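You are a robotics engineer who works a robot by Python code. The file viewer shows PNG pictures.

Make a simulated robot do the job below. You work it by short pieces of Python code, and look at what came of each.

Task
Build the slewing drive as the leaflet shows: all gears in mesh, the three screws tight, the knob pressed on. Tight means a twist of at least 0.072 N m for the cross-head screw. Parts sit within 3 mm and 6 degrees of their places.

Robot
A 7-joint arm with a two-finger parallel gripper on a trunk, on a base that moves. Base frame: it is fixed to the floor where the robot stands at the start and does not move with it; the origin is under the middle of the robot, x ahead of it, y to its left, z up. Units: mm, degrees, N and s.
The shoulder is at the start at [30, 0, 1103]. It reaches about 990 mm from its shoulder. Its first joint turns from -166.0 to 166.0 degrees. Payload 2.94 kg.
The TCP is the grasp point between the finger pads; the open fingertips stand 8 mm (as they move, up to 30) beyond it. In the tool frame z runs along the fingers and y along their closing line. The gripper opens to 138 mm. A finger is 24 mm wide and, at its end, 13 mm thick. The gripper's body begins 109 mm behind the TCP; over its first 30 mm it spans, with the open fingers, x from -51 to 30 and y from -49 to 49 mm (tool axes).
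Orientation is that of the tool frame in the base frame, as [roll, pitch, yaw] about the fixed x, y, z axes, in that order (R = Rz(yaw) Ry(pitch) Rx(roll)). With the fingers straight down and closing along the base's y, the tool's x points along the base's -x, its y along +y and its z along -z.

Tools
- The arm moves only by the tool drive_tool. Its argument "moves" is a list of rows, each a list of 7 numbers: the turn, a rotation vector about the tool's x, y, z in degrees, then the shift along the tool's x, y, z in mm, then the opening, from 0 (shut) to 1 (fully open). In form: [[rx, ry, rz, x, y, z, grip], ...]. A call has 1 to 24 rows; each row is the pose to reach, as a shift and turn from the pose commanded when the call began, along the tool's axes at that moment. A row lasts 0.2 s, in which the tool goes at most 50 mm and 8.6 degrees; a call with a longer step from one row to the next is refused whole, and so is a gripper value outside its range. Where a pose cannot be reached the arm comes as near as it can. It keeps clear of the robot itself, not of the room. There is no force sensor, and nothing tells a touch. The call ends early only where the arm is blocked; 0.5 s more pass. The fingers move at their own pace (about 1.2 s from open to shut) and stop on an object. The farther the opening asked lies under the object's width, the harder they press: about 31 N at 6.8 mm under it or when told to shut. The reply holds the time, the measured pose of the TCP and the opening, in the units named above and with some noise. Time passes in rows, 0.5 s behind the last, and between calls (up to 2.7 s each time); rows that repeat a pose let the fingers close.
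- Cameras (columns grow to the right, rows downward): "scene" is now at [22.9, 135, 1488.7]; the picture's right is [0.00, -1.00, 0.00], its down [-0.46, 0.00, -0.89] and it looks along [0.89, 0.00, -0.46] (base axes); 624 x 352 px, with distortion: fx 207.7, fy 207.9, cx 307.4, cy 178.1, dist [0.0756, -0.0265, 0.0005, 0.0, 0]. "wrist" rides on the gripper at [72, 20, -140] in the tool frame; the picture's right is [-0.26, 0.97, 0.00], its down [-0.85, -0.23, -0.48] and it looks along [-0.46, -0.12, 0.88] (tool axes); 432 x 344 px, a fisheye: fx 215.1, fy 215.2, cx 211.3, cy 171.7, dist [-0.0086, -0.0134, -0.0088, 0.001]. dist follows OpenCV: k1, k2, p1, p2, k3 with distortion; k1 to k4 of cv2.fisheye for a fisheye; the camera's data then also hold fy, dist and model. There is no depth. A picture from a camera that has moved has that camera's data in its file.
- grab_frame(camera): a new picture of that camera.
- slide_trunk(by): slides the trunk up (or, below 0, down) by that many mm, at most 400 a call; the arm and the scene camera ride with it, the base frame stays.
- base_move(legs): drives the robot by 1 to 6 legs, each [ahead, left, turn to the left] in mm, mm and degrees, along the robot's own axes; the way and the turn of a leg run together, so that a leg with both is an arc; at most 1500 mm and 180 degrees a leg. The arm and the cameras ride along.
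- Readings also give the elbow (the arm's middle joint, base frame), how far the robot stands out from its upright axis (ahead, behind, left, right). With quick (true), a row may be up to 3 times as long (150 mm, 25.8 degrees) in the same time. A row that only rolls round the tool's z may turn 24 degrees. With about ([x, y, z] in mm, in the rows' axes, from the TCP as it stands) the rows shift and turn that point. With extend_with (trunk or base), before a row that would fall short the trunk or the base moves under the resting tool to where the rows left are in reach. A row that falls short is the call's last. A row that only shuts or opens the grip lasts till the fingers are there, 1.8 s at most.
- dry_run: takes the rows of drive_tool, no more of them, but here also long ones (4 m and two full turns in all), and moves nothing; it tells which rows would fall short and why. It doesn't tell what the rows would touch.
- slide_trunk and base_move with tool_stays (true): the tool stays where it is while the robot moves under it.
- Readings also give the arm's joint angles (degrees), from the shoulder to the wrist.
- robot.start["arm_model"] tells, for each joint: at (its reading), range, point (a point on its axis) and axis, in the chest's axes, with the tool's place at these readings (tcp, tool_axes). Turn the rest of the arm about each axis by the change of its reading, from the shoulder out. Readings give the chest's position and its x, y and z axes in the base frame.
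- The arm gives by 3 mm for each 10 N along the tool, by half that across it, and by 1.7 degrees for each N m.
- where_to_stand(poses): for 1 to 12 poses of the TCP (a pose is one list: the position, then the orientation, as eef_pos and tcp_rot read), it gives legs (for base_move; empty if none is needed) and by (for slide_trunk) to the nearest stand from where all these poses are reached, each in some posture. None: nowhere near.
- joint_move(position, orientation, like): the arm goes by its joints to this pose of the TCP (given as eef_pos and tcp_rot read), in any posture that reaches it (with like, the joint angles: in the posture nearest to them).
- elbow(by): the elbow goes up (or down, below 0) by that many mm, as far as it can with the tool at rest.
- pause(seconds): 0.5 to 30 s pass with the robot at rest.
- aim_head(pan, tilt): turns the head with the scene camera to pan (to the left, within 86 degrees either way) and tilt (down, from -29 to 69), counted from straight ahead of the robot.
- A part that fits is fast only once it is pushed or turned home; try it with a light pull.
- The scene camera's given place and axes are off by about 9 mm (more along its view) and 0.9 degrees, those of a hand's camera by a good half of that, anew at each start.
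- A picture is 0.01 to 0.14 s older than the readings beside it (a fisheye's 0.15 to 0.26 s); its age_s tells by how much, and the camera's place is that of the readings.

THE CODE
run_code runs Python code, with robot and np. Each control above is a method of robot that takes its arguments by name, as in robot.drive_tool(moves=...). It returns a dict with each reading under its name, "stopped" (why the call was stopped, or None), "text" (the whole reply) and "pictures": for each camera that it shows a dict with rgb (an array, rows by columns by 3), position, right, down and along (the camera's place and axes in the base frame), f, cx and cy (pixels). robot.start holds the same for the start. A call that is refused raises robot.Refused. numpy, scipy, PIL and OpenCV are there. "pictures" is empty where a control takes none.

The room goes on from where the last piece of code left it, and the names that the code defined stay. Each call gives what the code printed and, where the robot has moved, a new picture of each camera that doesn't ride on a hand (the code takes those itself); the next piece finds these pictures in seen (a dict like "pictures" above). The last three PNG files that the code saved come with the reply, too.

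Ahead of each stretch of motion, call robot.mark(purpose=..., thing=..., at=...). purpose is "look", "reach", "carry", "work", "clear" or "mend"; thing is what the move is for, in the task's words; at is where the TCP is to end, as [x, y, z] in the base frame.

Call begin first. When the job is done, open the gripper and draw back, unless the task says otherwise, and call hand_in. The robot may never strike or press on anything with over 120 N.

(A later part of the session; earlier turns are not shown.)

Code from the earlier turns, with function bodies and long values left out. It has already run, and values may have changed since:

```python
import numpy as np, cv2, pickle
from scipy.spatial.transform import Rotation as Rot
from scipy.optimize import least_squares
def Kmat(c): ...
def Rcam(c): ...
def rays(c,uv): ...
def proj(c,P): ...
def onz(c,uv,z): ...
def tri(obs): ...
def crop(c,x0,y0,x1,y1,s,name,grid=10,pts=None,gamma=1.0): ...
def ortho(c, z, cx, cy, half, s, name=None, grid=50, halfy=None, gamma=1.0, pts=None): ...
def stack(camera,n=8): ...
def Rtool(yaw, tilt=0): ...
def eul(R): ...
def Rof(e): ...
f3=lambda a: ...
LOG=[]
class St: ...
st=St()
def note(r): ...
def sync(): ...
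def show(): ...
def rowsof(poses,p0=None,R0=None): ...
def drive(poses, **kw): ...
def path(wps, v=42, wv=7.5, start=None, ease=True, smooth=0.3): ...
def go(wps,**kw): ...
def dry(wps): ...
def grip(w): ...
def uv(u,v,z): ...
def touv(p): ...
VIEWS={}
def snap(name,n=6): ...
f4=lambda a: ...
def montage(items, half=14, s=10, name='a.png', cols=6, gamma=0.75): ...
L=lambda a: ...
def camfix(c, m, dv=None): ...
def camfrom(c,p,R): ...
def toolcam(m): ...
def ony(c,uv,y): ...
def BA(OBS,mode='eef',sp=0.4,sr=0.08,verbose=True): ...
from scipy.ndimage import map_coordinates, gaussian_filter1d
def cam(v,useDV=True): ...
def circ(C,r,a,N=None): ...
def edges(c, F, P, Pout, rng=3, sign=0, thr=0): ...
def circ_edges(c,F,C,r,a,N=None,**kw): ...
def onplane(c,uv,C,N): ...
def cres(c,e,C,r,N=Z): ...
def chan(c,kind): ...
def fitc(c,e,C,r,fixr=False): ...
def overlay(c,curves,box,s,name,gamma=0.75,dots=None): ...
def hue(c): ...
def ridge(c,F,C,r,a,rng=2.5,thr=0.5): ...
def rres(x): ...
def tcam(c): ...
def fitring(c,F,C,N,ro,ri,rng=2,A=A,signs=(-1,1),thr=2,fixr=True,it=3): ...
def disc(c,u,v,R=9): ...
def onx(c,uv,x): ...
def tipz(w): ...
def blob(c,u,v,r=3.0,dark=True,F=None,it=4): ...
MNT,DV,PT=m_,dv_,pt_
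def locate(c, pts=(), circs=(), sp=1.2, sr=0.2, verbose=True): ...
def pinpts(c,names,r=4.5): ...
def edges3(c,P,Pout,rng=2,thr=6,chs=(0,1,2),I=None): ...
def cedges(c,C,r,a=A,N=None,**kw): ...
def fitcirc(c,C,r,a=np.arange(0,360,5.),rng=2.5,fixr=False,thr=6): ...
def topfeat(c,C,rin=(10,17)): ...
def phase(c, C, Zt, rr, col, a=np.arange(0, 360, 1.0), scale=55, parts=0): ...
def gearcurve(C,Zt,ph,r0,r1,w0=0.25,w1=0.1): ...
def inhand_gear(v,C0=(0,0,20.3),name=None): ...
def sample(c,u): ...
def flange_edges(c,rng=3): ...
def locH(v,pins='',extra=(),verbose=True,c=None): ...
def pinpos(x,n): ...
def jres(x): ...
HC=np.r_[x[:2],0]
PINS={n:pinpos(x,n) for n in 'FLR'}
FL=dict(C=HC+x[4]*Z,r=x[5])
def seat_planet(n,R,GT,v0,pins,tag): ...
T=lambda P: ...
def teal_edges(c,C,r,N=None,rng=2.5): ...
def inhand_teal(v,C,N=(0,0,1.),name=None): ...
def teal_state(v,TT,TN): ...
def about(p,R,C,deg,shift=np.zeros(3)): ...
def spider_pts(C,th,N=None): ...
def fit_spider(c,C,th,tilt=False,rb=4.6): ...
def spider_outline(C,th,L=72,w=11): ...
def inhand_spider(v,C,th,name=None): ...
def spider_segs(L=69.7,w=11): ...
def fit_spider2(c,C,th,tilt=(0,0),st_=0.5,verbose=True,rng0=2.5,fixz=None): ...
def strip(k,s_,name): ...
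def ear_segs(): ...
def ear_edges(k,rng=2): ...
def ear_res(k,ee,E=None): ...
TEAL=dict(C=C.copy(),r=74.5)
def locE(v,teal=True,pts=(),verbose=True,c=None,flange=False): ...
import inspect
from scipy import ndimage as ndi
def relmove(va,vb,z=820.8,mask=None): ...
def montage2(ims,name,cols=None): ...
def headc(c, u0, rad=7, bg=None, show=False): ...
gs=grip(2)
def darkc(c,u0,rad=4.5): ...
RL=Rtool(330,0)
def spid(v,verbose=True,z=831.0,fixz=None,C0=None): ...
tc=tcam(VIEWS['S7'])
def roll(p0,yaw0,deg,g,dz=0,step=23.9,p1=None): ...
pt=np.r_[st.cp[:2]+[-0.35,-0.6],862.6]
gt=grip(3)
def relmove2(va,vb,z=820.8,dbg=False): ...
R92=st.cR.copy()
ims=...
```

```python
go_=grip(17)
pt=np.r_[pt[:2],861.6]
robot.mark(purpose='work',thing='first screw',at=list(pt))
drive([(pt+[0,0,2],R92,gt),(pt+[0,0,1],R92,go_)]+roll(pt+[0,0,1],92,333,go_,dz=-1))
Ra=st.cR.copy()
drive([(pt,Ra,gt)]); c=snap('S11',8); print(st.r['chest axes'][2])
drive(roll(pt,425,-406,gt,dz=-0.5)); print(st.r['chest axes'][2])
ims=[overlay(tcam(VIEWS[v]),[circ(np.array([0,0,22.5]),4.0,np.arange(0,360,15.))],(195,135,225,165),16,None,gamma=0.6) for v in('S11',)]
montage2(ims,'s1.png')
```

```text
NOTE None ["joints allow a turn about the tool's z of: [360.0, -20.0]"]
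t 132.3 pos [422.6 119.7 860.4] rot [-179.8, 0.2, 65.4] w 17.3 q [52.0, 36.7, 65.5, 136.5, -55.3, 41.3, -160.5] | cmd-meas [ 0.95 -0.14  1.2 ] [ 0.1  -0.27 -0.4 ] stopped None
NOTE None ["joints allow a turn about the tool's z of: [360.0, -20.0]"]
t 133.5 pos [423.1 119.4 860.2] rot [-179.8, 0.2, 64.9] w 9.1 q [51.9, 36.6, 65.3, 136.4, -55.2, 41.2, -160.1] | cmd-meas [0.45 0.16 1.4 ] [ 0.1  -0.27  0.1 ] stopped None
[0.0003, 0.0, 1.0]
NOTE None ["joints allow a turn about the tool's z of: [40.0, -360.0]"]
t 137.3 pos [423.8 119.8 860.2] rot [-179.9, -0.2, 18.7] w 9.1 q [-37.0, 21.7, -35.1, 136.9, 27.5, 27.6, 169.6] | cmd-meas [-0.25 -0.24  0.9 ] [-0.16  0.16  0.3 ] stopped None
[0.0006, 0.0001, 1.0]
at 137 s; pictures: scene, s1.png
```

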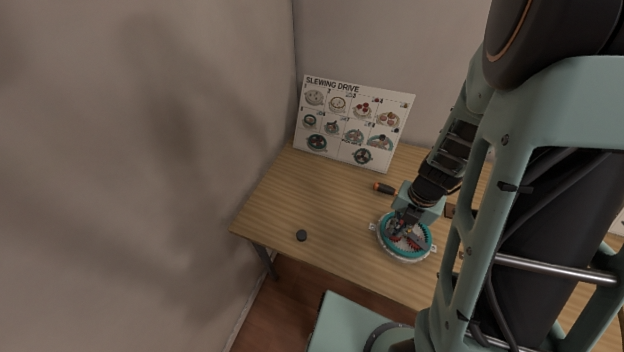

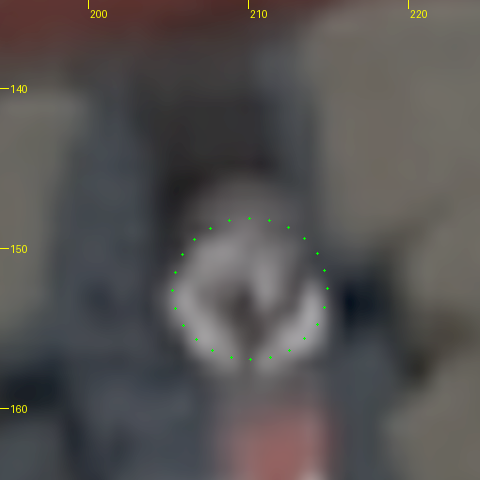

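```python
c=snap('S12',8)
ims=[overlay(tcam(VIEWS[v]),[circ(np.array([0,0,22.5]),4.0,np.arange(0,360,15.))],(195,135,225,165),16,None,gamma=0.6) for v in('S11','S12')]
montage2(ims,'s1.png')
montage2([crop(VIEWS[v],120,20,340,240,3,None,grid=20,gamma=0.7) for v in ('S11','S12')],'s0.png')
for v in ('S10','S11','S12'):
    k,C,th,H=spid(v); c=VIEWS[v]; print('hole L tool',c['R'].T@(H['L']-c['p'])); k=locE(v,teal=False,flange=True)
print([ (round(l[1]['eef_pos'][2],1),l[0][-1][0][2],l[1]['chest axes'][2],l[1]['chest position']) for l in LOG[-8:]])
```

```text
spider [455.19 103.02 837.57] tilt [-0.03 -0.01] th 30.36 grow -0.84 n 71 0 med 0.14
hole L tool [ 0.77 -0.02 27.23]
  locE: tool [423.27 120.21 862.21] vs reading [ 0.67 -0.49 -2.59] rot [ 0.13  0.02 -0.13] ears [-0.1, 0.04, 0.06] teal 0 
spider [455.53 101.88 833.37] tilt [0.57 0.  ] th 29.8 grow -0.07 n 112 0 med 0.12
hole L tool [ 1.32 -0.46 26.82]
  locE: tool [424.08 120.25 860.87] vs reading [0.98 0.85 0.67] rot [0.21 0.08 0.09] ears [-0.06, -0.15, -0.17] teal 0 
spider [455.89 100.37 833.14] tilt [ 0.02 -0.  ] th 27.32 grow -0.09 n 106 0 med 0.1
hole L tool [ 0.66 -0.56 27.06]
  locE: tool [424.18 119.69 860.51] vs reading [ 0.38 -0.11  0.31] rot [0.17 0.03 2.27] ears [0.03, 0.04, -0.03, 0.01] teal 0 
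[(861.7, np.float64(861.8), [0.0001, 0.0001, 1.0], [128.3, -76.4, 1103.8]), (864.2, np.float64(863.0), [0.0, 0.0, 1.0], [128.2, -76.4, 1103.8]), (864.2, np.float64(862.6), [0.0, 0.0, 1.0], [128.2, -76.4, 1103.8]), (863.7, np.float64(861.6), [-0.0001, 0.0001, 1.0], [128.3, -76.2, 1103.6]), (864.8, np.float64(868.1), [0.0006, 0.0004, 1.0], [128.8, -76.0, 1103.4]), (860.4, np.float64(861.6), [0.0001, 0.0, 1.0], [129.0, -77.0, 1104.1]), (860.2, np.float64(861.6), [0.0003, 0.0, 1.0], [129.2, -77.0, 1104.1]), (860.2, np.float64(861.1), [0.0006, 0.0001, 1.0], [129.5, -77.0, 1104.3])]
at 137 s; pictures: s1.png, s0.png
```

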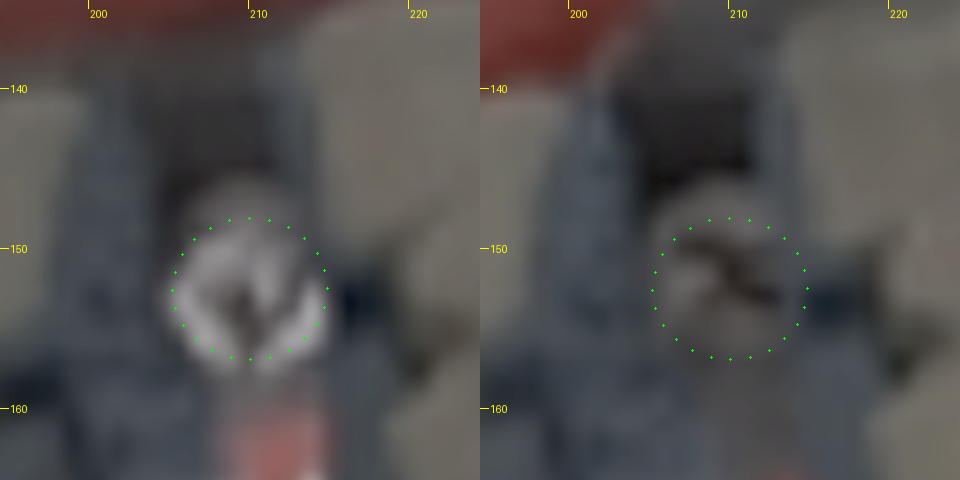

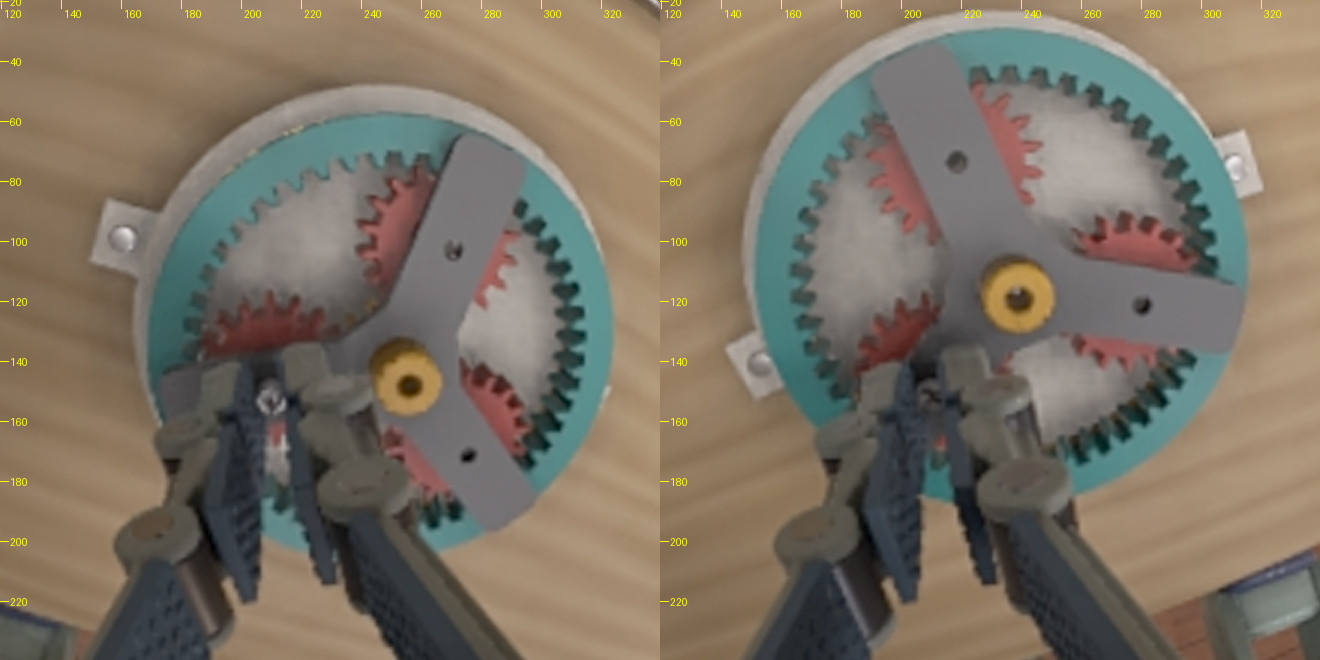

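```python
code='''
def spider_obs(k,C,th,rng):
    R=Rot.from_euler('z',th,degrees=True).as_matrix(); obs=[]
    for P,n in spider_segs():
        Pw=P@R.T+C; nw=R@n; e=edges3(k,Pw,Pw+nw,rng=rng,thr=4)
        if len(e)==0: continue
        Q=onz(k,e,C[2]); dv=k['position']-Q; ok=(dv@nw)/np.abs(dv[:,2])<0.03
        ci=sample(k,proj(k,Q-2*nw)); ok&=(np.abs(ci[:,0]-ci[:,2])<14)&(ci[:,0]>45)
        ok&=FM[np.clip(e[:,1].astype(int),0,343),np.clip(e[:,0].astype(int),0,431)]==0
        if ok.any(): obs.append((e[ok],P[0]@n,n))
    return obs
FM=np.zeros((344,432),np.uint8); cv2.fillPoly(FM,[np.array([(180,138),(238,129),(252,150),(262,170),(320,270),(120,280),(152,190),(166,158)])],1)
def hubstart(v):
    k=cam(v,False); I=k['rgb'].astype(float); m=((I[...,0]-I[...,2])>60)&((I[...,1]-I[...,2])>38)
    return k
def locS(views,S0=None,freez=False,verbose=True,yawsig=0.25):
    S0=dict(SPI) if S0 is None else S0
    cs=[cam(v,False) for v in views]; nv=len(cs)
    x=np.r_[S0['C'],S0['th'],S0['T'][:2],0,np.zeros(6*nv)]
    def ks(x):
        out=[]
        for i,c in enumerate(cs):
            d=x[7+6*i:13+6*i].copy(); off=c['position']-c['p']
            d[:3]=d[:3]+Rot.from_rotvec(np.radians(d[3:])).apply(off)-off
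            out.append(camfix(c,np.zeros(6),d))
        return out
    for it in range(4):
        rng=[3.5,2,1.3,1.3][it]; K=ks(x); T=np.r_[x[4:6],TEAL['C'][2]]
        O=[(ear_edges(k,rng),teal_edges(k,T,74.5,rng=rng),flange_edges(k,min(rng,1.5)) if it else np.zeros((0,2)),spider_obs(k,x[:3],x[3],min(rng,2.5))) for k in K]
        def res(x):
            K=ks(x); T=np.r_[x[4:6],TEAL['C'][2]]; R=Rot.from_euler('z',x[3],degrees=True).as_matrix()
            out=[(x[:2]-S0['C'][:2])/0.7,[(x[2]-S0['C'][2])/(3 if freez else 0.02),(x[3]-S0['th'])/1.0,x[6]/0.15],(x[4:6]-S0['T'][:2])/0.4]
            for i,(k,(ee,te,fe,so)) in enumerate(zip(K,O)):
                out.append(x[7+6*i:13+6*i]/np.array([1.2]*3+[.18,.18,yawsig]))
                if len(ee): out.append(ear_res(k,ee)/0.22)
                if len(te): out.append(cres(k,te,T,74.5+S0.get('dr',0))/(0.2*np.sqrt(max(1,len(te)/12))))
                if len(fe): out.append(cres(k,fe,FL['C'],FL['r'])/(0.25*np.sqrt(max(1,len(fe)/12))))
                for e,d,n in so: out.append((((onz(k,e,x[2])-x[:3])@(R@n))-d-x[6])/0.35)
            return np.concatenate(out)
        S=least_squares(res,x,loss='cauchy',f_scale=1.5); x=S.x
    K=ks(x); tc=toolcam(MNT)
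    for k in K:
        R=Rcam(k)@Rcam(tc).T; k['tp']=k['position']-R@tc['position']; k['tR']=R
    H=dict(zip('FLR',spider_pts(x[:3],x[3])))
    if verbose:
        print('spider',x[:3]-HC,'th',round(x[3],2),'grow',round(x[6],2),'teal',x[4:6]-HC[:2])
        for i,(v,k) in enumerate(zip(views,K)): print('  ',v,'tool',k['tp'],'-cmd',k['tp']-VIEWS[v]['cp'],'dv',x[7+6*i:13+6*i],'n',len(O[i][0]),len(O[i][1]),len(O[i][2]),sum(len(o[0]) for o in O[i][3]))
    return K,dict(C=x[:3],th=x[3],T=x[4:6],H=H,dr=S0.get('dr',0))
'''
open('locs.py','w').write(code); exec(code)
SPI=dict(C=np.r_[HC[:2]+0.4,831.0],th=30.05,T=TEAL['C'][:2].copy())
for dr in (0,-0.3,0.3):
    K,S_=locS(['D11','S5','S7'],dict(SPI,dr=dr),freez=True)
K,S_=locS(['S10','S11'],freez=True)
K,S_=locS(['S12'],yawsig=3)
```

```text
spider [  0.25  -0.18 831.19] th 29.89 grow -0.02 teal [-1.06 -0.56]
   D11 tool [494.43 123.3  854.3 ] -cmd [-1.62  0.   -0.5 ] dv [-1.57 -0.6   0.6  -0.03 -0.24  0.04] n 4 182 59 107
   S5 tool [423.9  119.79 875.73] -cmd [-0.   -0.37 -0.27] dv [ 0.1  -1.21 -0.77 -0.2  -0.38 -0.08] n 3 187 103 85
   S7 tool [424.68 119.47 862.58] -cmd [ 0.78 -0.69 -0.42] dv [ 0.48 -0.13 -1.62 -0.09 -0.16 -0.19] n 3 184 95 77
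spider [  0.19  -0.23 830.58] th 29.88 grow 0.01 teal [-1.06 -0.7 ]
   D11 tool [494.49 123.1  853.83] -cmd [-1.56 -0.2  -0.97] dv [-1.51 -0.8   0.13  0.05 -0.19 -0.02] n 4 182 58 107
   S5 tool [423.54 119.77 874.89] -cmd [-0.36 -0.39 -1.11] dv [-0.26 -1.23 -1.61 -0.23 -0.66 -0.1 ] n 3 187 104 109
   S7 tool [424.46 119.47 861.84] -cmd [ 0.56 -0.69 -1.16] dv [ 0.26 -0.13 -2.36 -0.15 -0.35 -0.19] n 3 184 97 77
spider [  0.24  -0.13 831.81] th 29.9 grow -0.07 teal [-1.07 -0.41]
   D11 tool [494.29 123.49 854.77] -cmd [-1.76  0.19 -0.03] dv [-1.71 -0.41  1.07 -0.05 -0.34  0.09] n 4 182 59 107
   S5 tool [424.09 119.78 876.46] -cmd [ 0.19 -0.38  0.46] dv [ 0.29 -1.22 -0.04 -0.16 -0.21 -0.06] n 3 187 103 82
   S7 tool [424.78 119.47 863.29] -cmd [ 0.88 -0.68  0.29] dv [ 0.58 -0.13 -0.91 -0.02 -0.05 -0.18] n 3 184 95 77
spider [  0.55   1.06 831.76] th 29.8 grow 0.01 teal [-1.05 -1.68]
   S10 tool [423.97 120.31 862.82] -cmd [ 0.42  0.75 -5.28] dv [ 1.37 -0.39 -1.98  0.09  0.52 -0.24] n 3 123 109 44
   S11 tool [424.   120.1  860.73] -cmd [ 0.46  0.54 -0.87] dv [ 0.9   0.7   0.53  0.27 -0.02  0.15] n 3 143 106 87
spider [  0.88   0.17 831.01] th 29.66 grow 0.17 teal [-1.46 -1.37]
   S12 tool [424.19 119.25 860.22] -cmd [ 0.64 -0.3  -0.88] dv [ 0.39 -0.55  0.02  0.45 -0.05  2.32] n 6 177 105 97
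at 137 s; pictures: none, as the robot has not moved
```

```python
SPI=dict(C=np.r_[HC[:2]+[0.7,0.4],831.3],th=29.8,T=HC[:2]+[-1.1,-1.0],dr=0.1)
robot.mark(purpose='clear',thing='first screw',at=list(st.cp+[0,0,25]))
p=st.cp.copy(); R0=st.cR.copy()
drive([(p+[0,0,0.8],R0,grip(17))])
robot.mark(purpose='reach',thing='second screw',at=[585.0,-101.7,829])
Rs2=Rtool(209.2,0)
ps=path([(p+[0,0,14],R0,go_),(p+[8,-10,32],Rtool(35,0),go_),(np.array([505,10,893.]),Rtool(115,0),go_),(np.array([582,-97,876.]),Rtool(203,0),go_),(np.array([585.0,-101.7,862.]),Rs2,go_)],v=32,wv=19)
ps=ps[:-1]+[(np.array([585.0,-101.7,z]),Rs2,go_) for z in (857,849,846)]
print(len(ps))
drive(ps,quick=True)
c=snap('S13',8); tc=tcam(c)
d=st.cp[2]-805.2
u,r=headc(c,proj(tc,[0,0,d])[0]); print(u,r,onz(tc,[u],d))
overlay(tc,[circ(np.array([0,0,d]),4.0,np.arange(0,360,15.))],(160,115,260,175),10,'s1.png')
```

```text
NOTE None ["joints allow a turn about the tool's z of: [40.0, -360.0]"]
t 138.6 pos [423.4 119.7 861.6] rot [180.0, 0.2, 19.1] w 16.8 q [-38.8, 22.1, -37.2, 136.6, 28.1, 28.6, 168.5] | cmd-meas [ 0.15 -0.14  0.3 ] [ 0.07 -0.19 -0.1 ] stopped None
15
NOTE None ["joints allow a turn about the tool's z of: [260.0, -190.0]"]
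t 141.9 pos [ 584.2 -101.1  846.2] rot [-179.9, -0.2, -150.6] w 16.8 q [30.1, 31.1, -4.9, 116.4, 4.2, 32.9, -38.0] | cmd-meas [ 0.8 -0.6 -0.2] [ 0.19 -0.13 -0.2 ] stopped None
[210.31 146.1 ] 4.752550465142036 [[-1.49 -0.15 40.8 ]]
at 142 s; pictures: scene, s1.png
```

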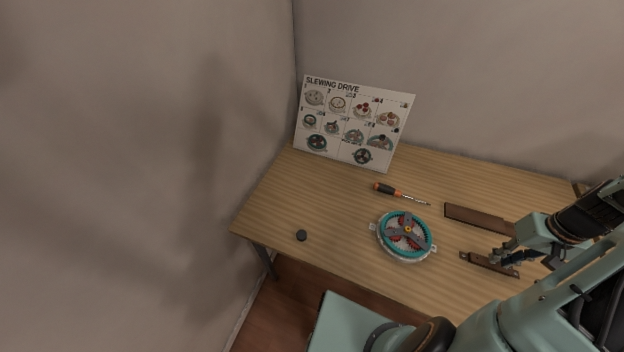

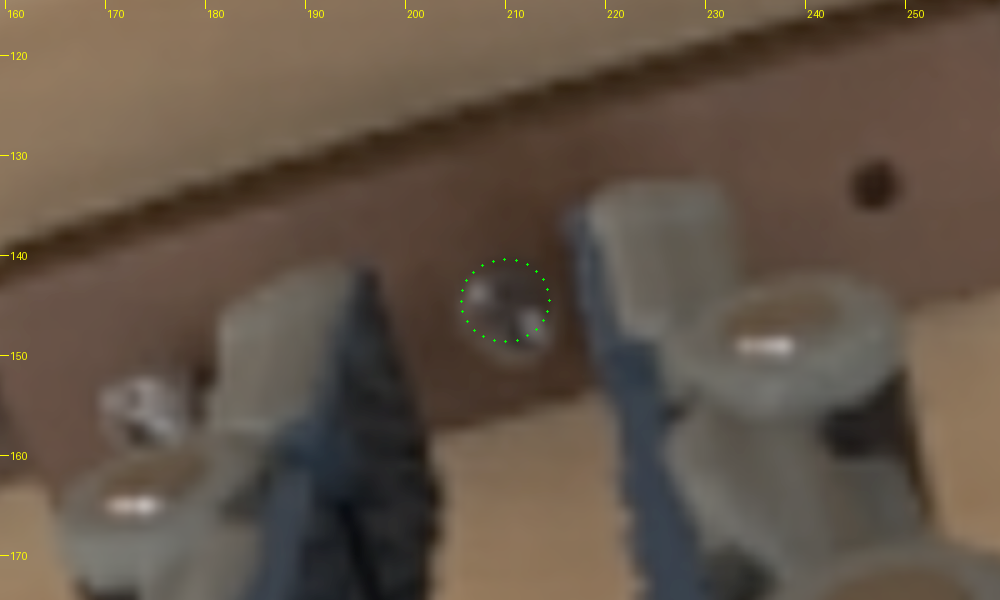

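```python
u=darkc(c,(247,133),4); print(u,onz(tc,[u],d+11))
u3,r=headc(c,(174,155.5)); print(u3,r,onz(tc,[u3],d))
crop(c,198,134,222,158,36,'s1.png',grid=2,gamma=0.5)
```

```text
[247.02 133.23] [[-2.14 35.93 51.8 ]]
[173.82 156.5 ] 4.277019168636936 [[ -2.12 -35.82  40.8 ]]
at 142 s; pictures: s1.png
```

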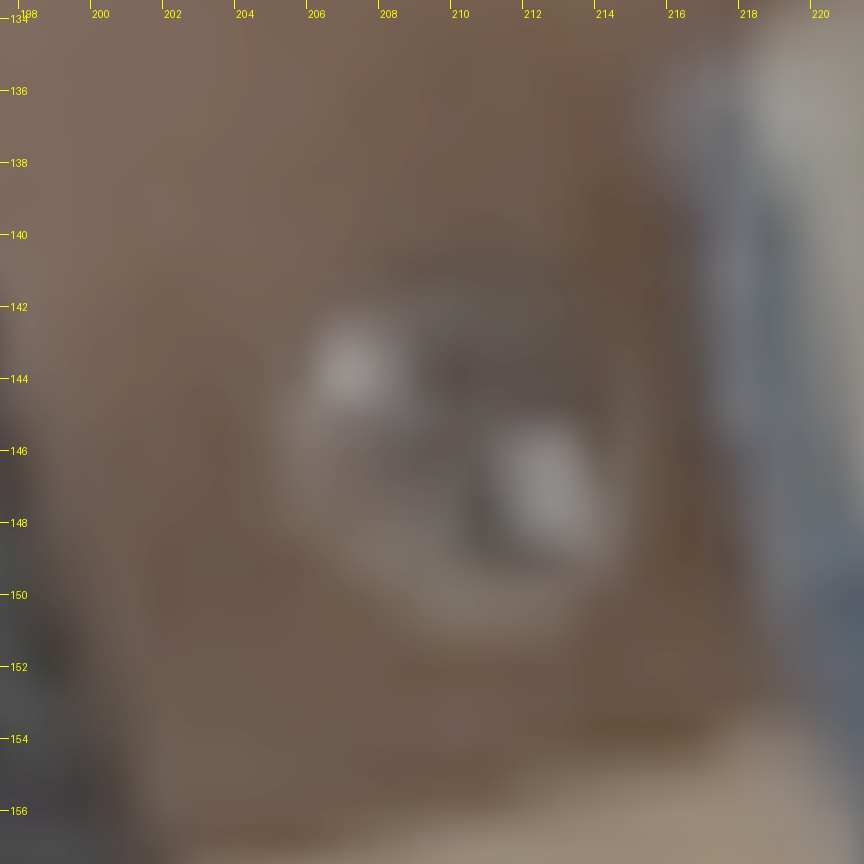

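```python
pg2=np.array([585.0+1.85,-101.7+1.0,828.5])
drive([(np.r_[pg2[:2],z],Rs2,go_) for z in (842,835,830,828.5)])
c=snap('S14',8); tc=tcam(c); d=23.3
u=darkc(c,proj(tc,[0,36,d+11])[0],4); print(u,onz(tc,[u],d+11))
u,r=headc(c,proj(tc,[0,0,d])[0]); print(u,r,onz(tc,[u],d))
overlay(tc,[circ(np.array([0,0,d]),4.0,np.arange(0,360,15.))],(195,137,225,167),24,'s1.png',gamma=0.5)
```

```text
NOTE None ["joints allow a turn about the tool's z of: [260.0, -190.0]"]
t 142.9 pos [ 586.  -101.6  826.7] rot [-179.9, -0.4, -150.8] w 16.8 q [30.2, 33.6, -4.6, 116.1, 4.5, 30.7, -38.1] | cmd-meas [0.85 0.9  1.8 ] [ 0.28 -0.3  -0.  ] stopped None
[249.7  137.48] [[-0.17 35.83 34.3 ]]
[210.36 151.44] 5.132205538077153 [[ 0.63  0.37 23.3 ]]
at 143 s; pictures: scene, s1.png
```

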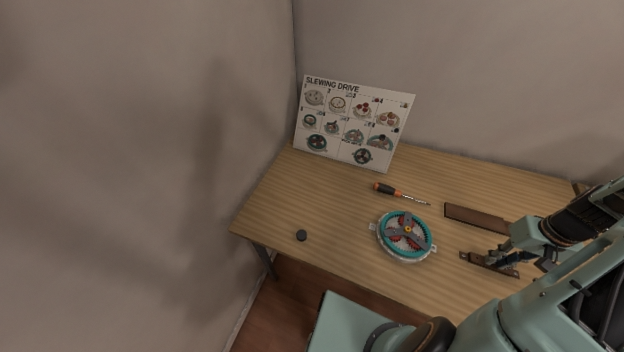

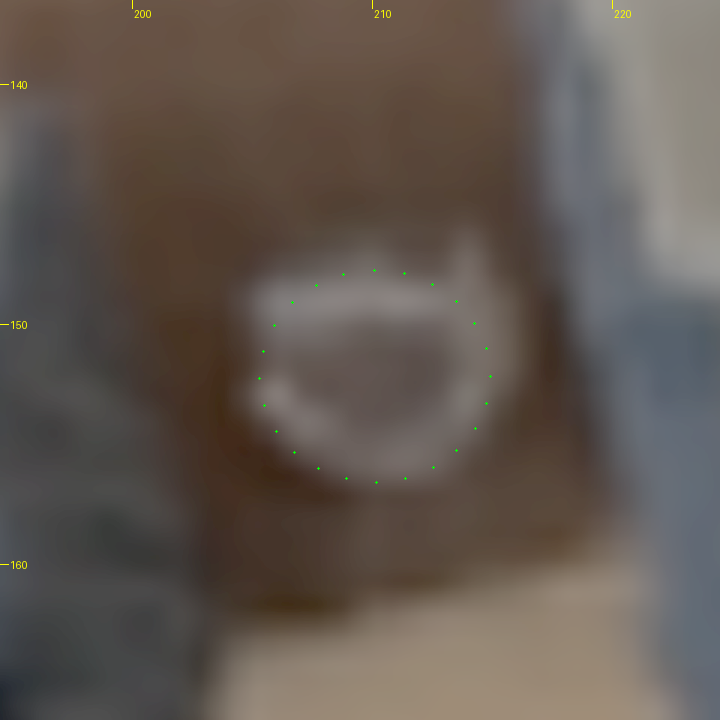

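```python
drive([(pg2,Rs2,gs)])
w2=st.w
robot.mark(purpose='carry',thing='second screw',at=[489.2,120.0,862])
HF=spider_pts(SPI['C'],SPI['th'])[0]; print(HF)
RF=Rtool(270,0)
if w2>5:
    ps=[(pg2+[0,0,4],Rs2,gs),(pg2+[0,0,13],Rs2,gs)]
    ps+=path([(np.array([580,-88,872.]),Rtool(214,0),gs),(np.r_[HF[:2]+[3,-7],900],RF,gs),(np.r_[HF[:2],890],RF,gs)],start=ps[-1],v=40,wv=8,ease=False)
    ps+=[(np.r_[HF[:2],z],RF,gs) for z in (882,878.5)]
    drive(ps)
    c=snap('S15',8); K,S_=locS(['S15']); k=K[0]; print('hole F in tool',k['tR'].T@(S_['H']['F']-k['tp']))
    tc=tcam(c)
    overlay(k,[circ(k['tp']+k['tR']@np.array([0,0,23.3]),4.0,np.arange(0,360,15.)),circ(S_['H']['F'],2.65,np.arange(0,360,20.))],(195,133,225,163),24,'s1.png',gamma=0.5)
    crop(k,90,20,320,230,4.5,'s0.png',grid=20,gamma=0.7)
```

```text
NOTE None ["joints allow a turn about the tool's z of: [260.0, -190.0]"]
t 143.7 pos [ 586.1 -101.5  826.8] rot [-179.9, -0.4, -150.8] w 8.7 q [30.3, 33.6, -4.6, 116.1, 4.5, 30.7, -38.1] | cmd-meas [0.75 0.8  1.7 ] [ 0.28 -0.3  -0.  ] stopped None
[489.24 120.03 831.3 ]
NOTE None ["joints allow a turn about the tool's z of: [290.0, -170.0]"]
t 146.6 pos [488.5 120.4 877.6] rot [179.9, 0.2, -90.1] w 8.7 q [11.8, 21.9, 12.7, 126.0, -8.3, 32.9, -54.0] | cmd-meas [ 0.74 -0.37  0.9 ] [-0.2 -0.1  0.1] stopped None
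spider [  0.35  -0.31 831.3 ] th 30.04 grow 0.05 teal [-1.27 -0.35]
   S15 tool [488.81 118.99 879.05] -cmd [-0.42 -1.04  0.55] dv [ 0.31 -1.41  1.45 -0.02  0.09  0.2 ] n 3 188 101 101
hole F in tool [-0.31 -0.15 47.75]
at 147 s; pictures: scene, s1.png, s0.png
```

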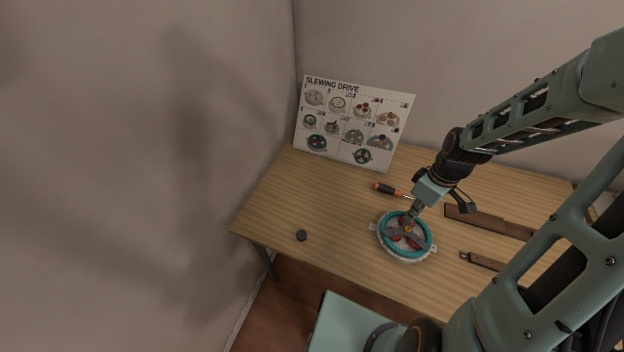

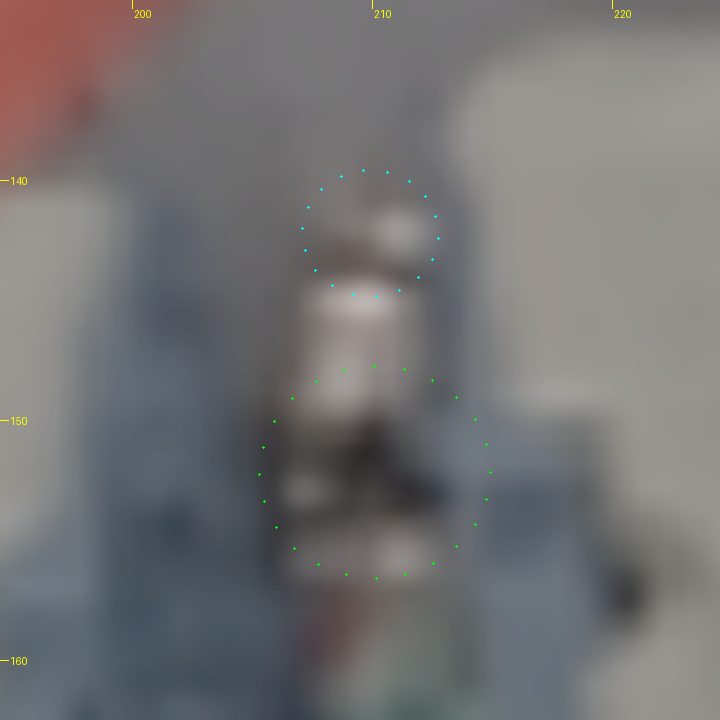

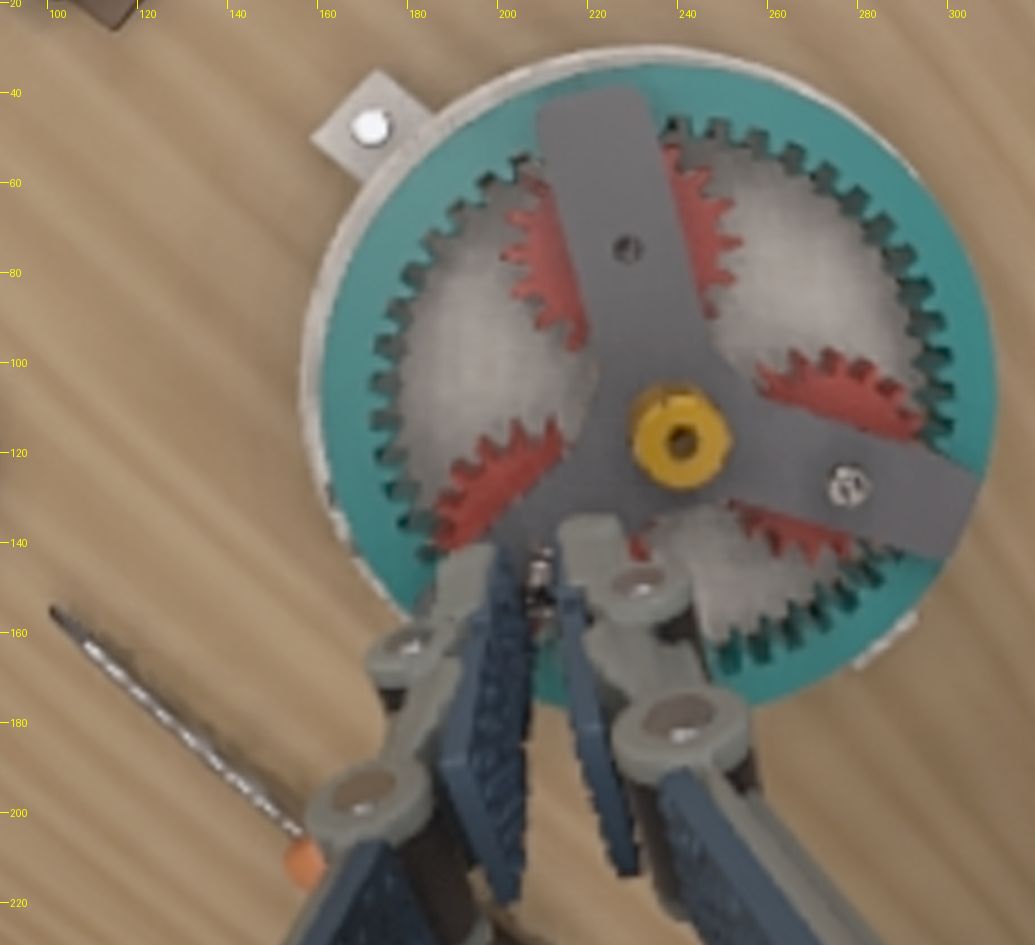

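```python
pF=np.r_[st.cp[:2]+[0.0,0.2],861.3]
drive([(np.r_[pF[:2],z],RF,gs) for z in (874.5,870,866,863,861.3)])
print(st.r['chest axes'][2])
c=snap('S16',8); K,S_=locS(['S16']); k=K[0]; print('hole F in tool',k['tR'].T@(S_['H']['F']-k['tp']))
ims=[overlay(tcam(VIEWS[v]),[circ(np.array([0,0,22.5]),4.0,np.arange(0,360,15.))],(195,135,225,165),16,None,gamma=0.6) for v in('S15','S16')]
montage2(ims,'s1.png')
```

```text
NOTE None ["joints allow a turn about the tool's z of: [290.0, -170.0]"]
t 147.7 pos [488.7 120.2 861.4] rot [180.0, 0.1, -90.1] w 8.7 q [11.1, 24.0, 11.9, 126.3, -9.3, 30.4, -53.0] | cmd-meas [ 0.54  0.03 -0.1 ] [-0.1  0.   0.1] stopped None
[-0.0003, -0.0002, 1.0]
spider [  0.18  -0.22 831.3 ] th 30.17 grow 0.06 teal [-1.26 -0.37]
   S16 tool [488.55 118.95 863.78] -cmd [-0.68 -1.28  2.48] dv [-0.15 -1.25  2.38 -0.    0.08  0.1 ] n 3 187 95 104
hole F in tool [-0.61 -0.08 32.48]
at 148 s; pictures: scene, s1.png
```

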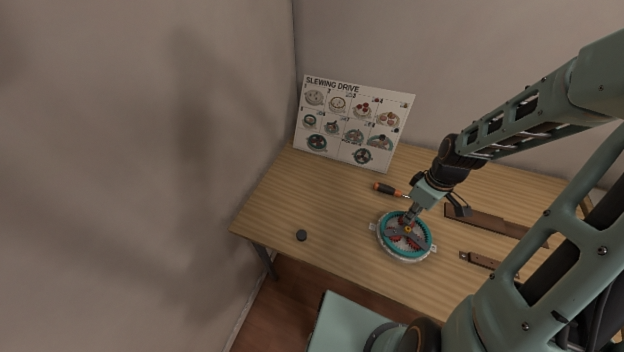

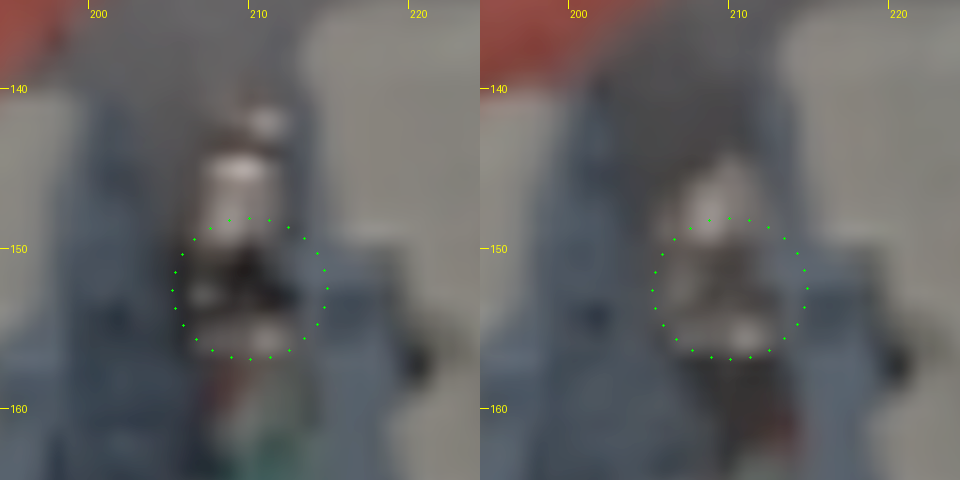

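```python
robot.mark(purpose='work',thing='second screw',at=[488.5,119.9,861])
pF2=np.array([488.6,120.0,860.8])
drive(roll(pF,270,-238,gs,p1=pF2)+[(pF2,Rtool(32,0),gs)]); print(st.r['chest axes'][2])
c=snap('S17',8); K,S_=locS(['S17']); k=K[0]; print('hole F in tool',k['tR'].T@(S_['H']['F']-k['tp']))
ims=[overlay(tcam(VIEWS[v]),[circ(np.array([0,0,22.5]),4.0,np.arange(0,360,15.))],(195,135,225,165),16,None,gamma=0.6) for v in('S16','S17')]
montage2(ims,'s1.png')
```

```text
NOTE None ["joints allow a turn about the tool's z of: [50.0, -360.0]"]
t 150.3 pos [488.5 120.1 860.9] rot [179.8, 0.1, 32.1] w 8.7 q [-39.3, 32.0, -46.3, 126.1, 38.7, 37.3, 142.1] | cmd-meas [ 0.1 -0.1 -0.1] [ 0.22  0.02 -0.1 ] stopped None
[-0.0003, -0.0001, 1.0]
spider [  0.67   0.3  831.3 ] th 29.84 grow 0.03 teal [-2.2  -1.23]
   S17 tool [489.2  120.26 861.63] -cmd [0.6  0.26 0.83] dv [ 0.7   0.16  0.73  0.15 -0.21  0.05] n 5 118 74 16
hole F in tool [-0.25  0.16 30.33]
at 150 s; pictures: scene, s1.png
```

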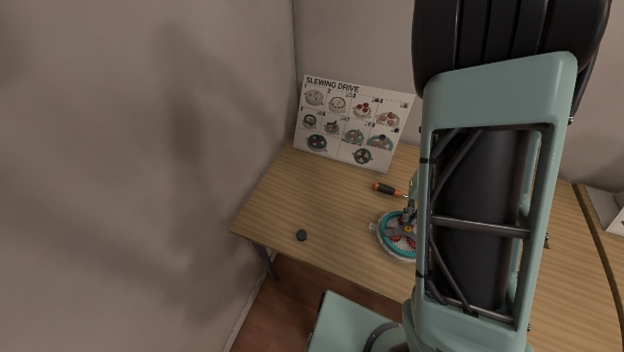

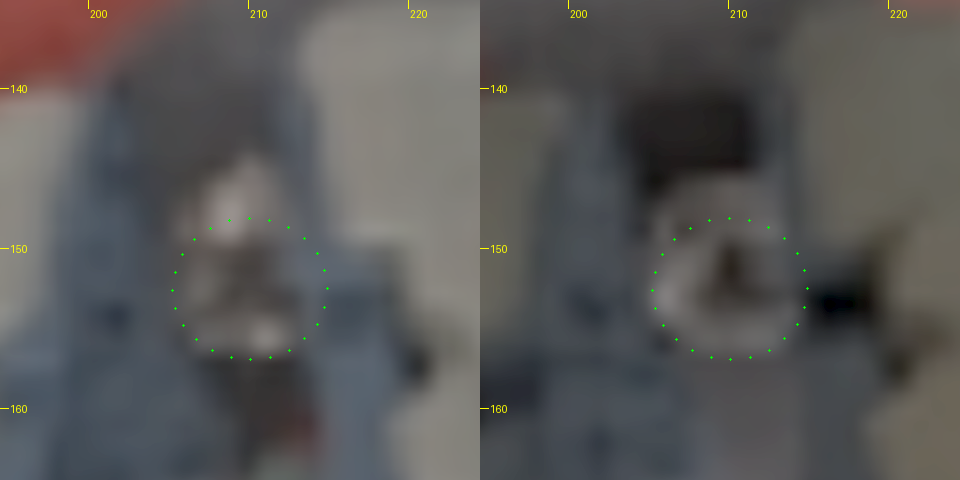

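```python
R32=st.cR.copy()
drive([(pF2+[0,0,3],R32,gs),(pF2+[0,0,6],R32,gs)]); ch=st.r['chest axes'][2]; print(ch)
caught=(st.cp[2]-st.p[2]>2.2) and ch[0]>0.0002; print(caught)
if caught:
    robot.mark(purpose='clear',thing='second screw',at=list(pF2+[0,0,25]))
    drive([(pF2+[0,0,3],R32,go_)])
    robot.mark(purpose='reach',thing='third screw',at=[604.5,-132,828.5])
    p3h=pg2+35.85*np.array([np.cos(np.radians(299.2)),np.sin(np.radians(299.2)),0]); print(p3h)
    Rs3=Rtool(299.2,0); p=st.cp.copy()
    ps=path([(p+[0,0,12],R32,go_),(p+[8,-14,30],Rtool(50,0),go_),(np.array([548,-15,893.]),Rtool(170,0),go_),(np.r_[p3h[:2]+[-3,6],876.],Rtool(290,0),go_),(np.r_[p3h[:2],862.],Rs3,go_)],v=32,wv=20)
    ps=ps[:-1]+[(np.r_[p3h[:2],z],Rs3,go_) for z in (857,849,846)]
    drive(ps,quick=True)
    c=snap('S18',8); tc=tcam(c)
    d=st.cp[2]-805.2
    u,r=headc(c,proj(tc,[0,0,d])[0]); print(u,r,onz(tc,[u],d))
    overlay(tc,[circ(np.array([0,0,d]),4.0,np.arange(0,360,15.))],(185,115,235,185),14,'s1.png',gamma=0.6)
```

```text
NOTE None ["joints allow a turn about the tool's z of: [50.0, -360.0]"]
t 150.8 pos [488.5 120.2 860.9] rot [179.7, 0.3, 32.1] w 8.7 q [-39.7, 31.8, -46.5, 126.3, 38.4, 37.3, 142.5] | cmd-meas [ 0.1 -0.2  5.9] [ 0.41 -0.1  -0.1 ] stopped None
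[0.001, 0.0003, 1.0]
True
NOTE None ["joints allow a turn about the tool's z of: [50.0, -360.0]"]
t 151.6 pos [487.  121.6 863.8] rot [179.7, 0.3, 32.1] w 16.9 q [-39.9, 31.8, -46.6, 126.2, 38.3, 37.4, 142.7] | cmd-meas [ 1.6 -1.6  0. ] [ 0.41 -0.1  -0.1 ] stopped None
[ 604.34 -131.99  828.5 ]
NOTE None ["joints allow a turn about the tool's z of: [350.0, -90.0]"]
t 155.5 pos [ 604.  -131.1  845. ] rot [179.8, -0.3, -60.7] w 16.9 q [46.1, 33.8, 10.3, 111.8, -10.5, 35.3, -119.1] | cmd-meas [ 0.34 -0.89  1.  ] [ 0.36 -0.03 -0.1 ] stopped None
[210.64 144.57] 4.2986785339301585 [[-0.13  0.53 40.8 ]]
at 156 s; pictures: scene, s1.png
```

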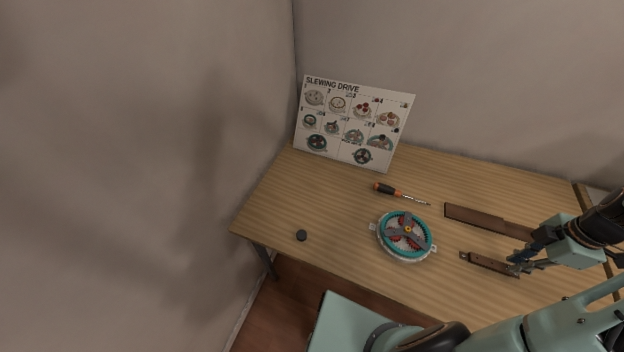

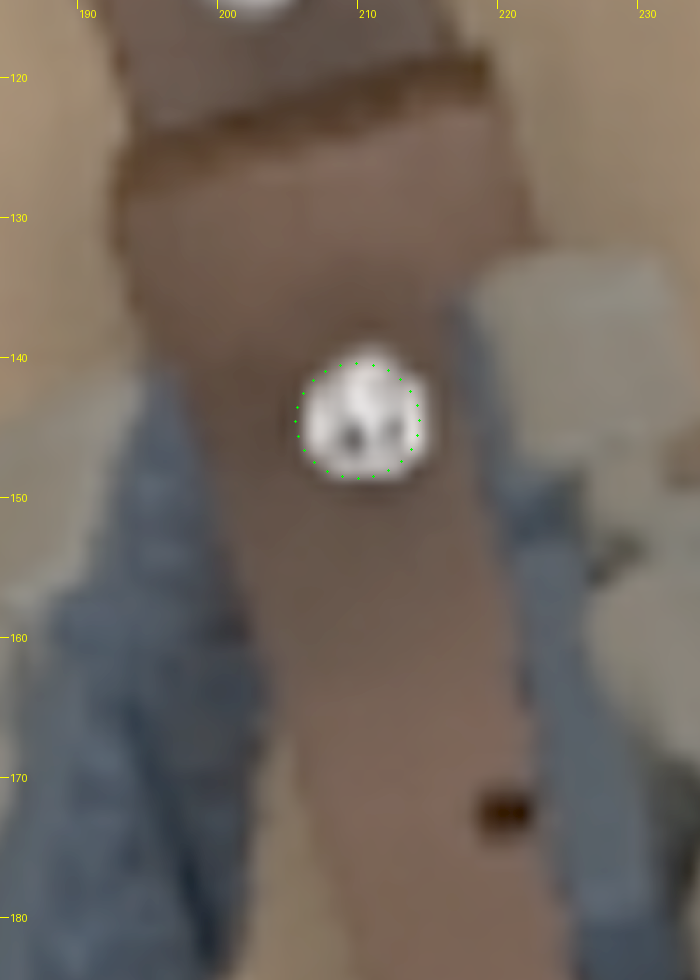

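```python
pg3=np.r_[st.cp[:2]+[-0.45,-0.25],828.7]
drive([(np.r_[pg3[:2],z],Rs3,go_) for z in (842,835,830.2,828.7)]+[(pg3,Rs3,gs)])
c=snap('S19',8); im1=overlay(tcam(c),[circ(np.array([0,0,23]),4.0,np.arange(0,360,15.))],(195,133,225,163),16,None,gamma=0.6)
RR=Rtool(400,0); HR=np.r_[PINS['R'][:2]+[0.3,0.2],831.3]
if st.w>5:
    robot.mark(purpose='carry',thing='third screw',at=[456.2,63.7,861])
    ps=[(pg3+[0,0,4],Rs3,gs),(pg3+[0,0,13],Rs3,gs)]
    ps+=path([(np.array([596,-120,872.]),Rtool(306,0),gs),(np.r_[HR[:2]+[4,-6],900],Rtool(396,0),gs),(np.r_[HR[:2],890],RR,gs)],start=ps[-1],v=40,wv=14,ease=False)
    ps+=[(np.r_[HR[:2],z],RR,gs) for z in (882,878.5)]
    drive(ps,quick=True)
    c=snap('S20',8); K,S_=locS(['S20']); k=K[0]; print('hole R in tool',k['tR'].T@(S_['H']['R']-k['tp']),'pin',k['tR'].T@(PINS['R']-k['tp']))
    im2=overlay(k,[circ(k['tp']+k['tR']@np.array([0,0,23.]),4.0,np.arange(0,360,15.)),circ(S_['H']['R'],2.65,np.arange(0,360,20.))],(195,133,225,163),16,None,gamma=0.6)
    montage2([im1,im2],'s1.png')
    crop(k,90,20,320,230,4.5,'s0.png',grid=20,gamma=0.7)
```

```text
NOTE None ["joints allow a turn about the tool's z of: [350.0, -100.0]"]
t 157.2 pos [ 603.  -131.6  829.1] rot [179.8, -0.2, -60.9] w 8.9 q [45.7, 35.9, 9.8, 111.8, -11.1, 33.2, -118.5] | cmd-meas [ 0.89 -0.64 -0.4 ] [ 0.27 -0.08  0.1 ] stopped None
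NOTE None ["joints allow a turn about the tool's z of: [360.0, -40.0]"]
t 160.1 pos [455.9  63.6 880.6] rot [-179.8, 0.0, 39.9] w 8.9 q [53.6, 23.7, 52.5, 136.0, -34.5, 34.0, -164.8] | cmd-meas [ 0.43  0.09 -2.1 ] [-0.15 -0.13  0.1 ] stopped None
spider [  1.25   0.12 831.3 ] th 29.58 grow 0.76 teal [-1.85 -0.71]
   S20 tool [455.87  64.56 878.7 ] -cmd [-0.47  0.87  0.2 ] dv [-0.03  0.96 -1.9   0.04 -0.07  0.02] n 4 170 110 74
hole R in tool [ 0.17  1.6  47.4 ] pin [-0.64  1.11 54.58]
at 160 s; pictures: scene, s1.png, s0.png
```

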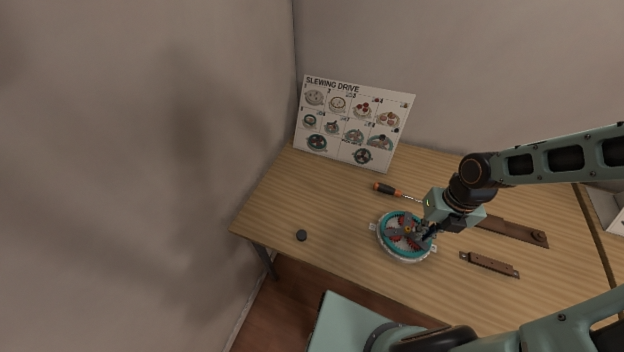

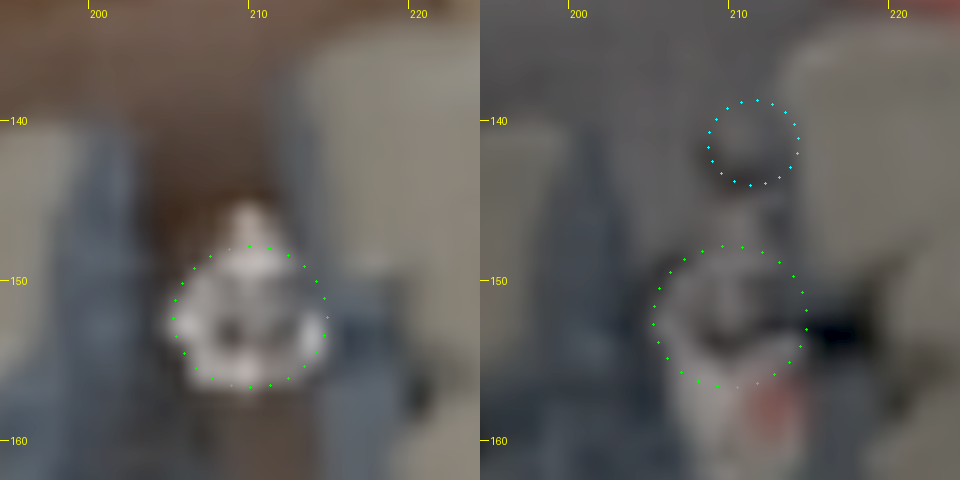

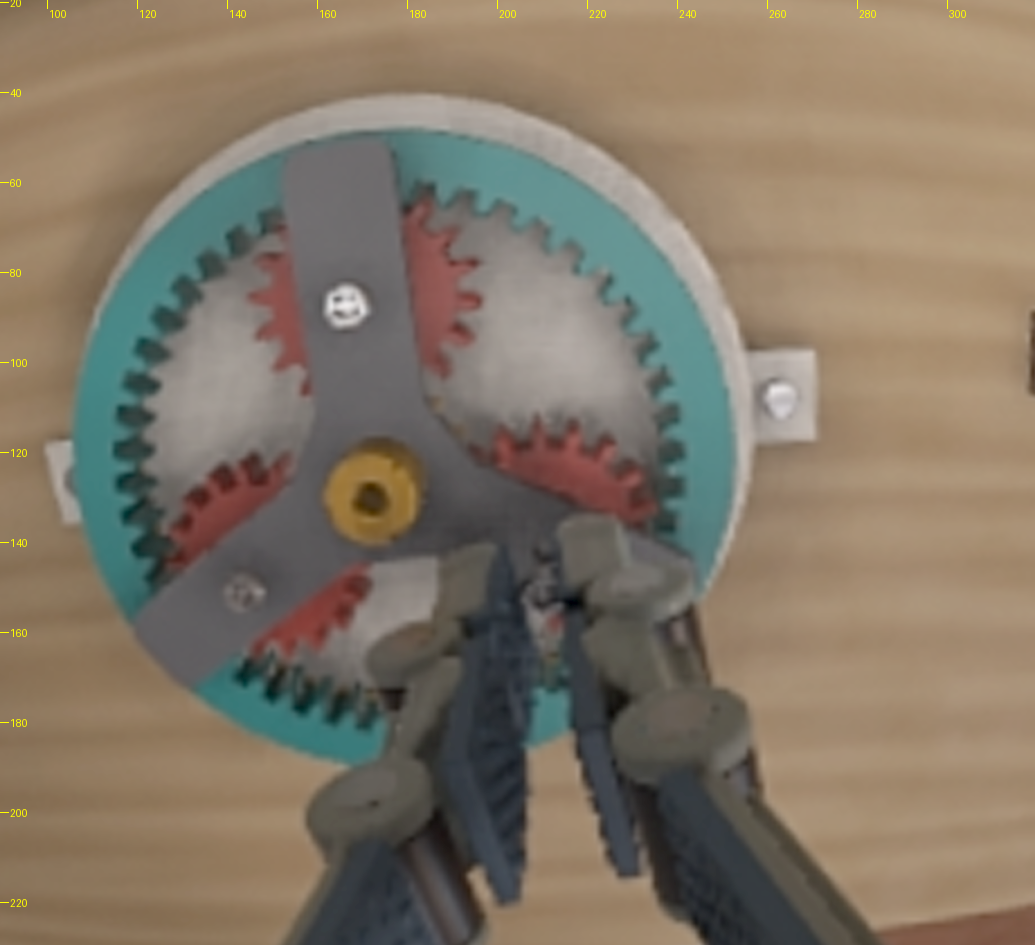

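```python
pR=np.r_[st.cp[:2]+[0.1,-0.85],861.0]
drive([(np.r_[pR[:2],z],RR,gs) for z in (875,871,867.5,865)]); ch=st.r['chest axes'][2]; print(ch)
c=snap('S21',8); K,S_=locS(['S21']); k=K[0]; print('pin',k['tR'].T@(PINS['R']-k['tp']))
im1=overlay(tcam(c),[circ(np.array([0,0,23]),4.0,np.arange(0,360,15.))],(195,133,225,163),16,None,gamma=0.6)
if k['tp'][2]<866.5:
    robot.mark(purpose='work',thing='third screw',at=[456.1,63.4,860.5])
    pR2=np.array([456.15,63.4,860.5])
    drive([(pR+[0,0,1.5],RR,gs),(pR,RR,gs)]+roll(pR,400,-382,gs,p1=pR2)+[(pR2,Rtool(18,0),gs)]); print(st.r['chest axes'][2])
    c=snap('S22',8); K,S_=locS(['S22']); k=K[0]; print('pin',k['tR'].T@(PINS['R']-k['tp']))
    im2=overlay(tcam(c),[circ(np.array([0,0,23]),4.0,np.arange(0,360,15.))],(195,133,225,163),16,None,gamma=0.6)
    montage2([im1,im2],'s1.png')
else: im1.save('s1.png')
```

```text
NOTE None ["joints allow a turn about the tool's z of: [360.0, -40.0]"]
t 161.4 pos [456.   63.5 864.5] rot [-179.8, -0.1, 39.9] w 8.9 q [53.4, 26.8, 52.2, 136.4, -40.4, 33.1, -159.7] | cmd-meas [ 0.43 -0.66  0.5 ] [-0.22 -0.05  0.1 ] stopped None
[0.0, 0.0, 1.0]
spider [  1.17  -0.03 831.3 ] th 29.51 grow 0.74 teal [-1.91 -0.67]
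   S21 tool [455.91  63.61 864.77] -cmd [-0.52  0.77 -0.23] dv [-0.09  0.11  0.27 -0.04 -0.07  0.01] n 4 169 106 75
pin [-0.07  0.25 40.65]
NOTE None ["joints allow a turn about the tool's z of: [50.0, -360.0]"]
t 165.5 pos [455.3  63.5 863.2] rot [179.9, 0.3, 17.8] w 8.9 q [-31.1, 23.6, -41.3, 136.1, 31.7, 29.8, 155.2] | cmd-meas [ 0.85 -0.1  -2.7 ] [ 0.19 -0.25  0.2 ] stopped None
[-0.0003, -0.0001, 1.0]
spider [  1.1   -0.93 831.3 ] th 30.06 grow 0.69 teal [-1.86 -0.49]
   S22 tool [456.55  63.85 862.43] -cmd [0.4  0.45 1.93] dv [ 1.25  0.35 -0.77 -0.02 -0.12  1.32] n 3 137 105 70
pin [-0.48  0.06 38.31]
at 165 s; pictures: scene, s1.png
```

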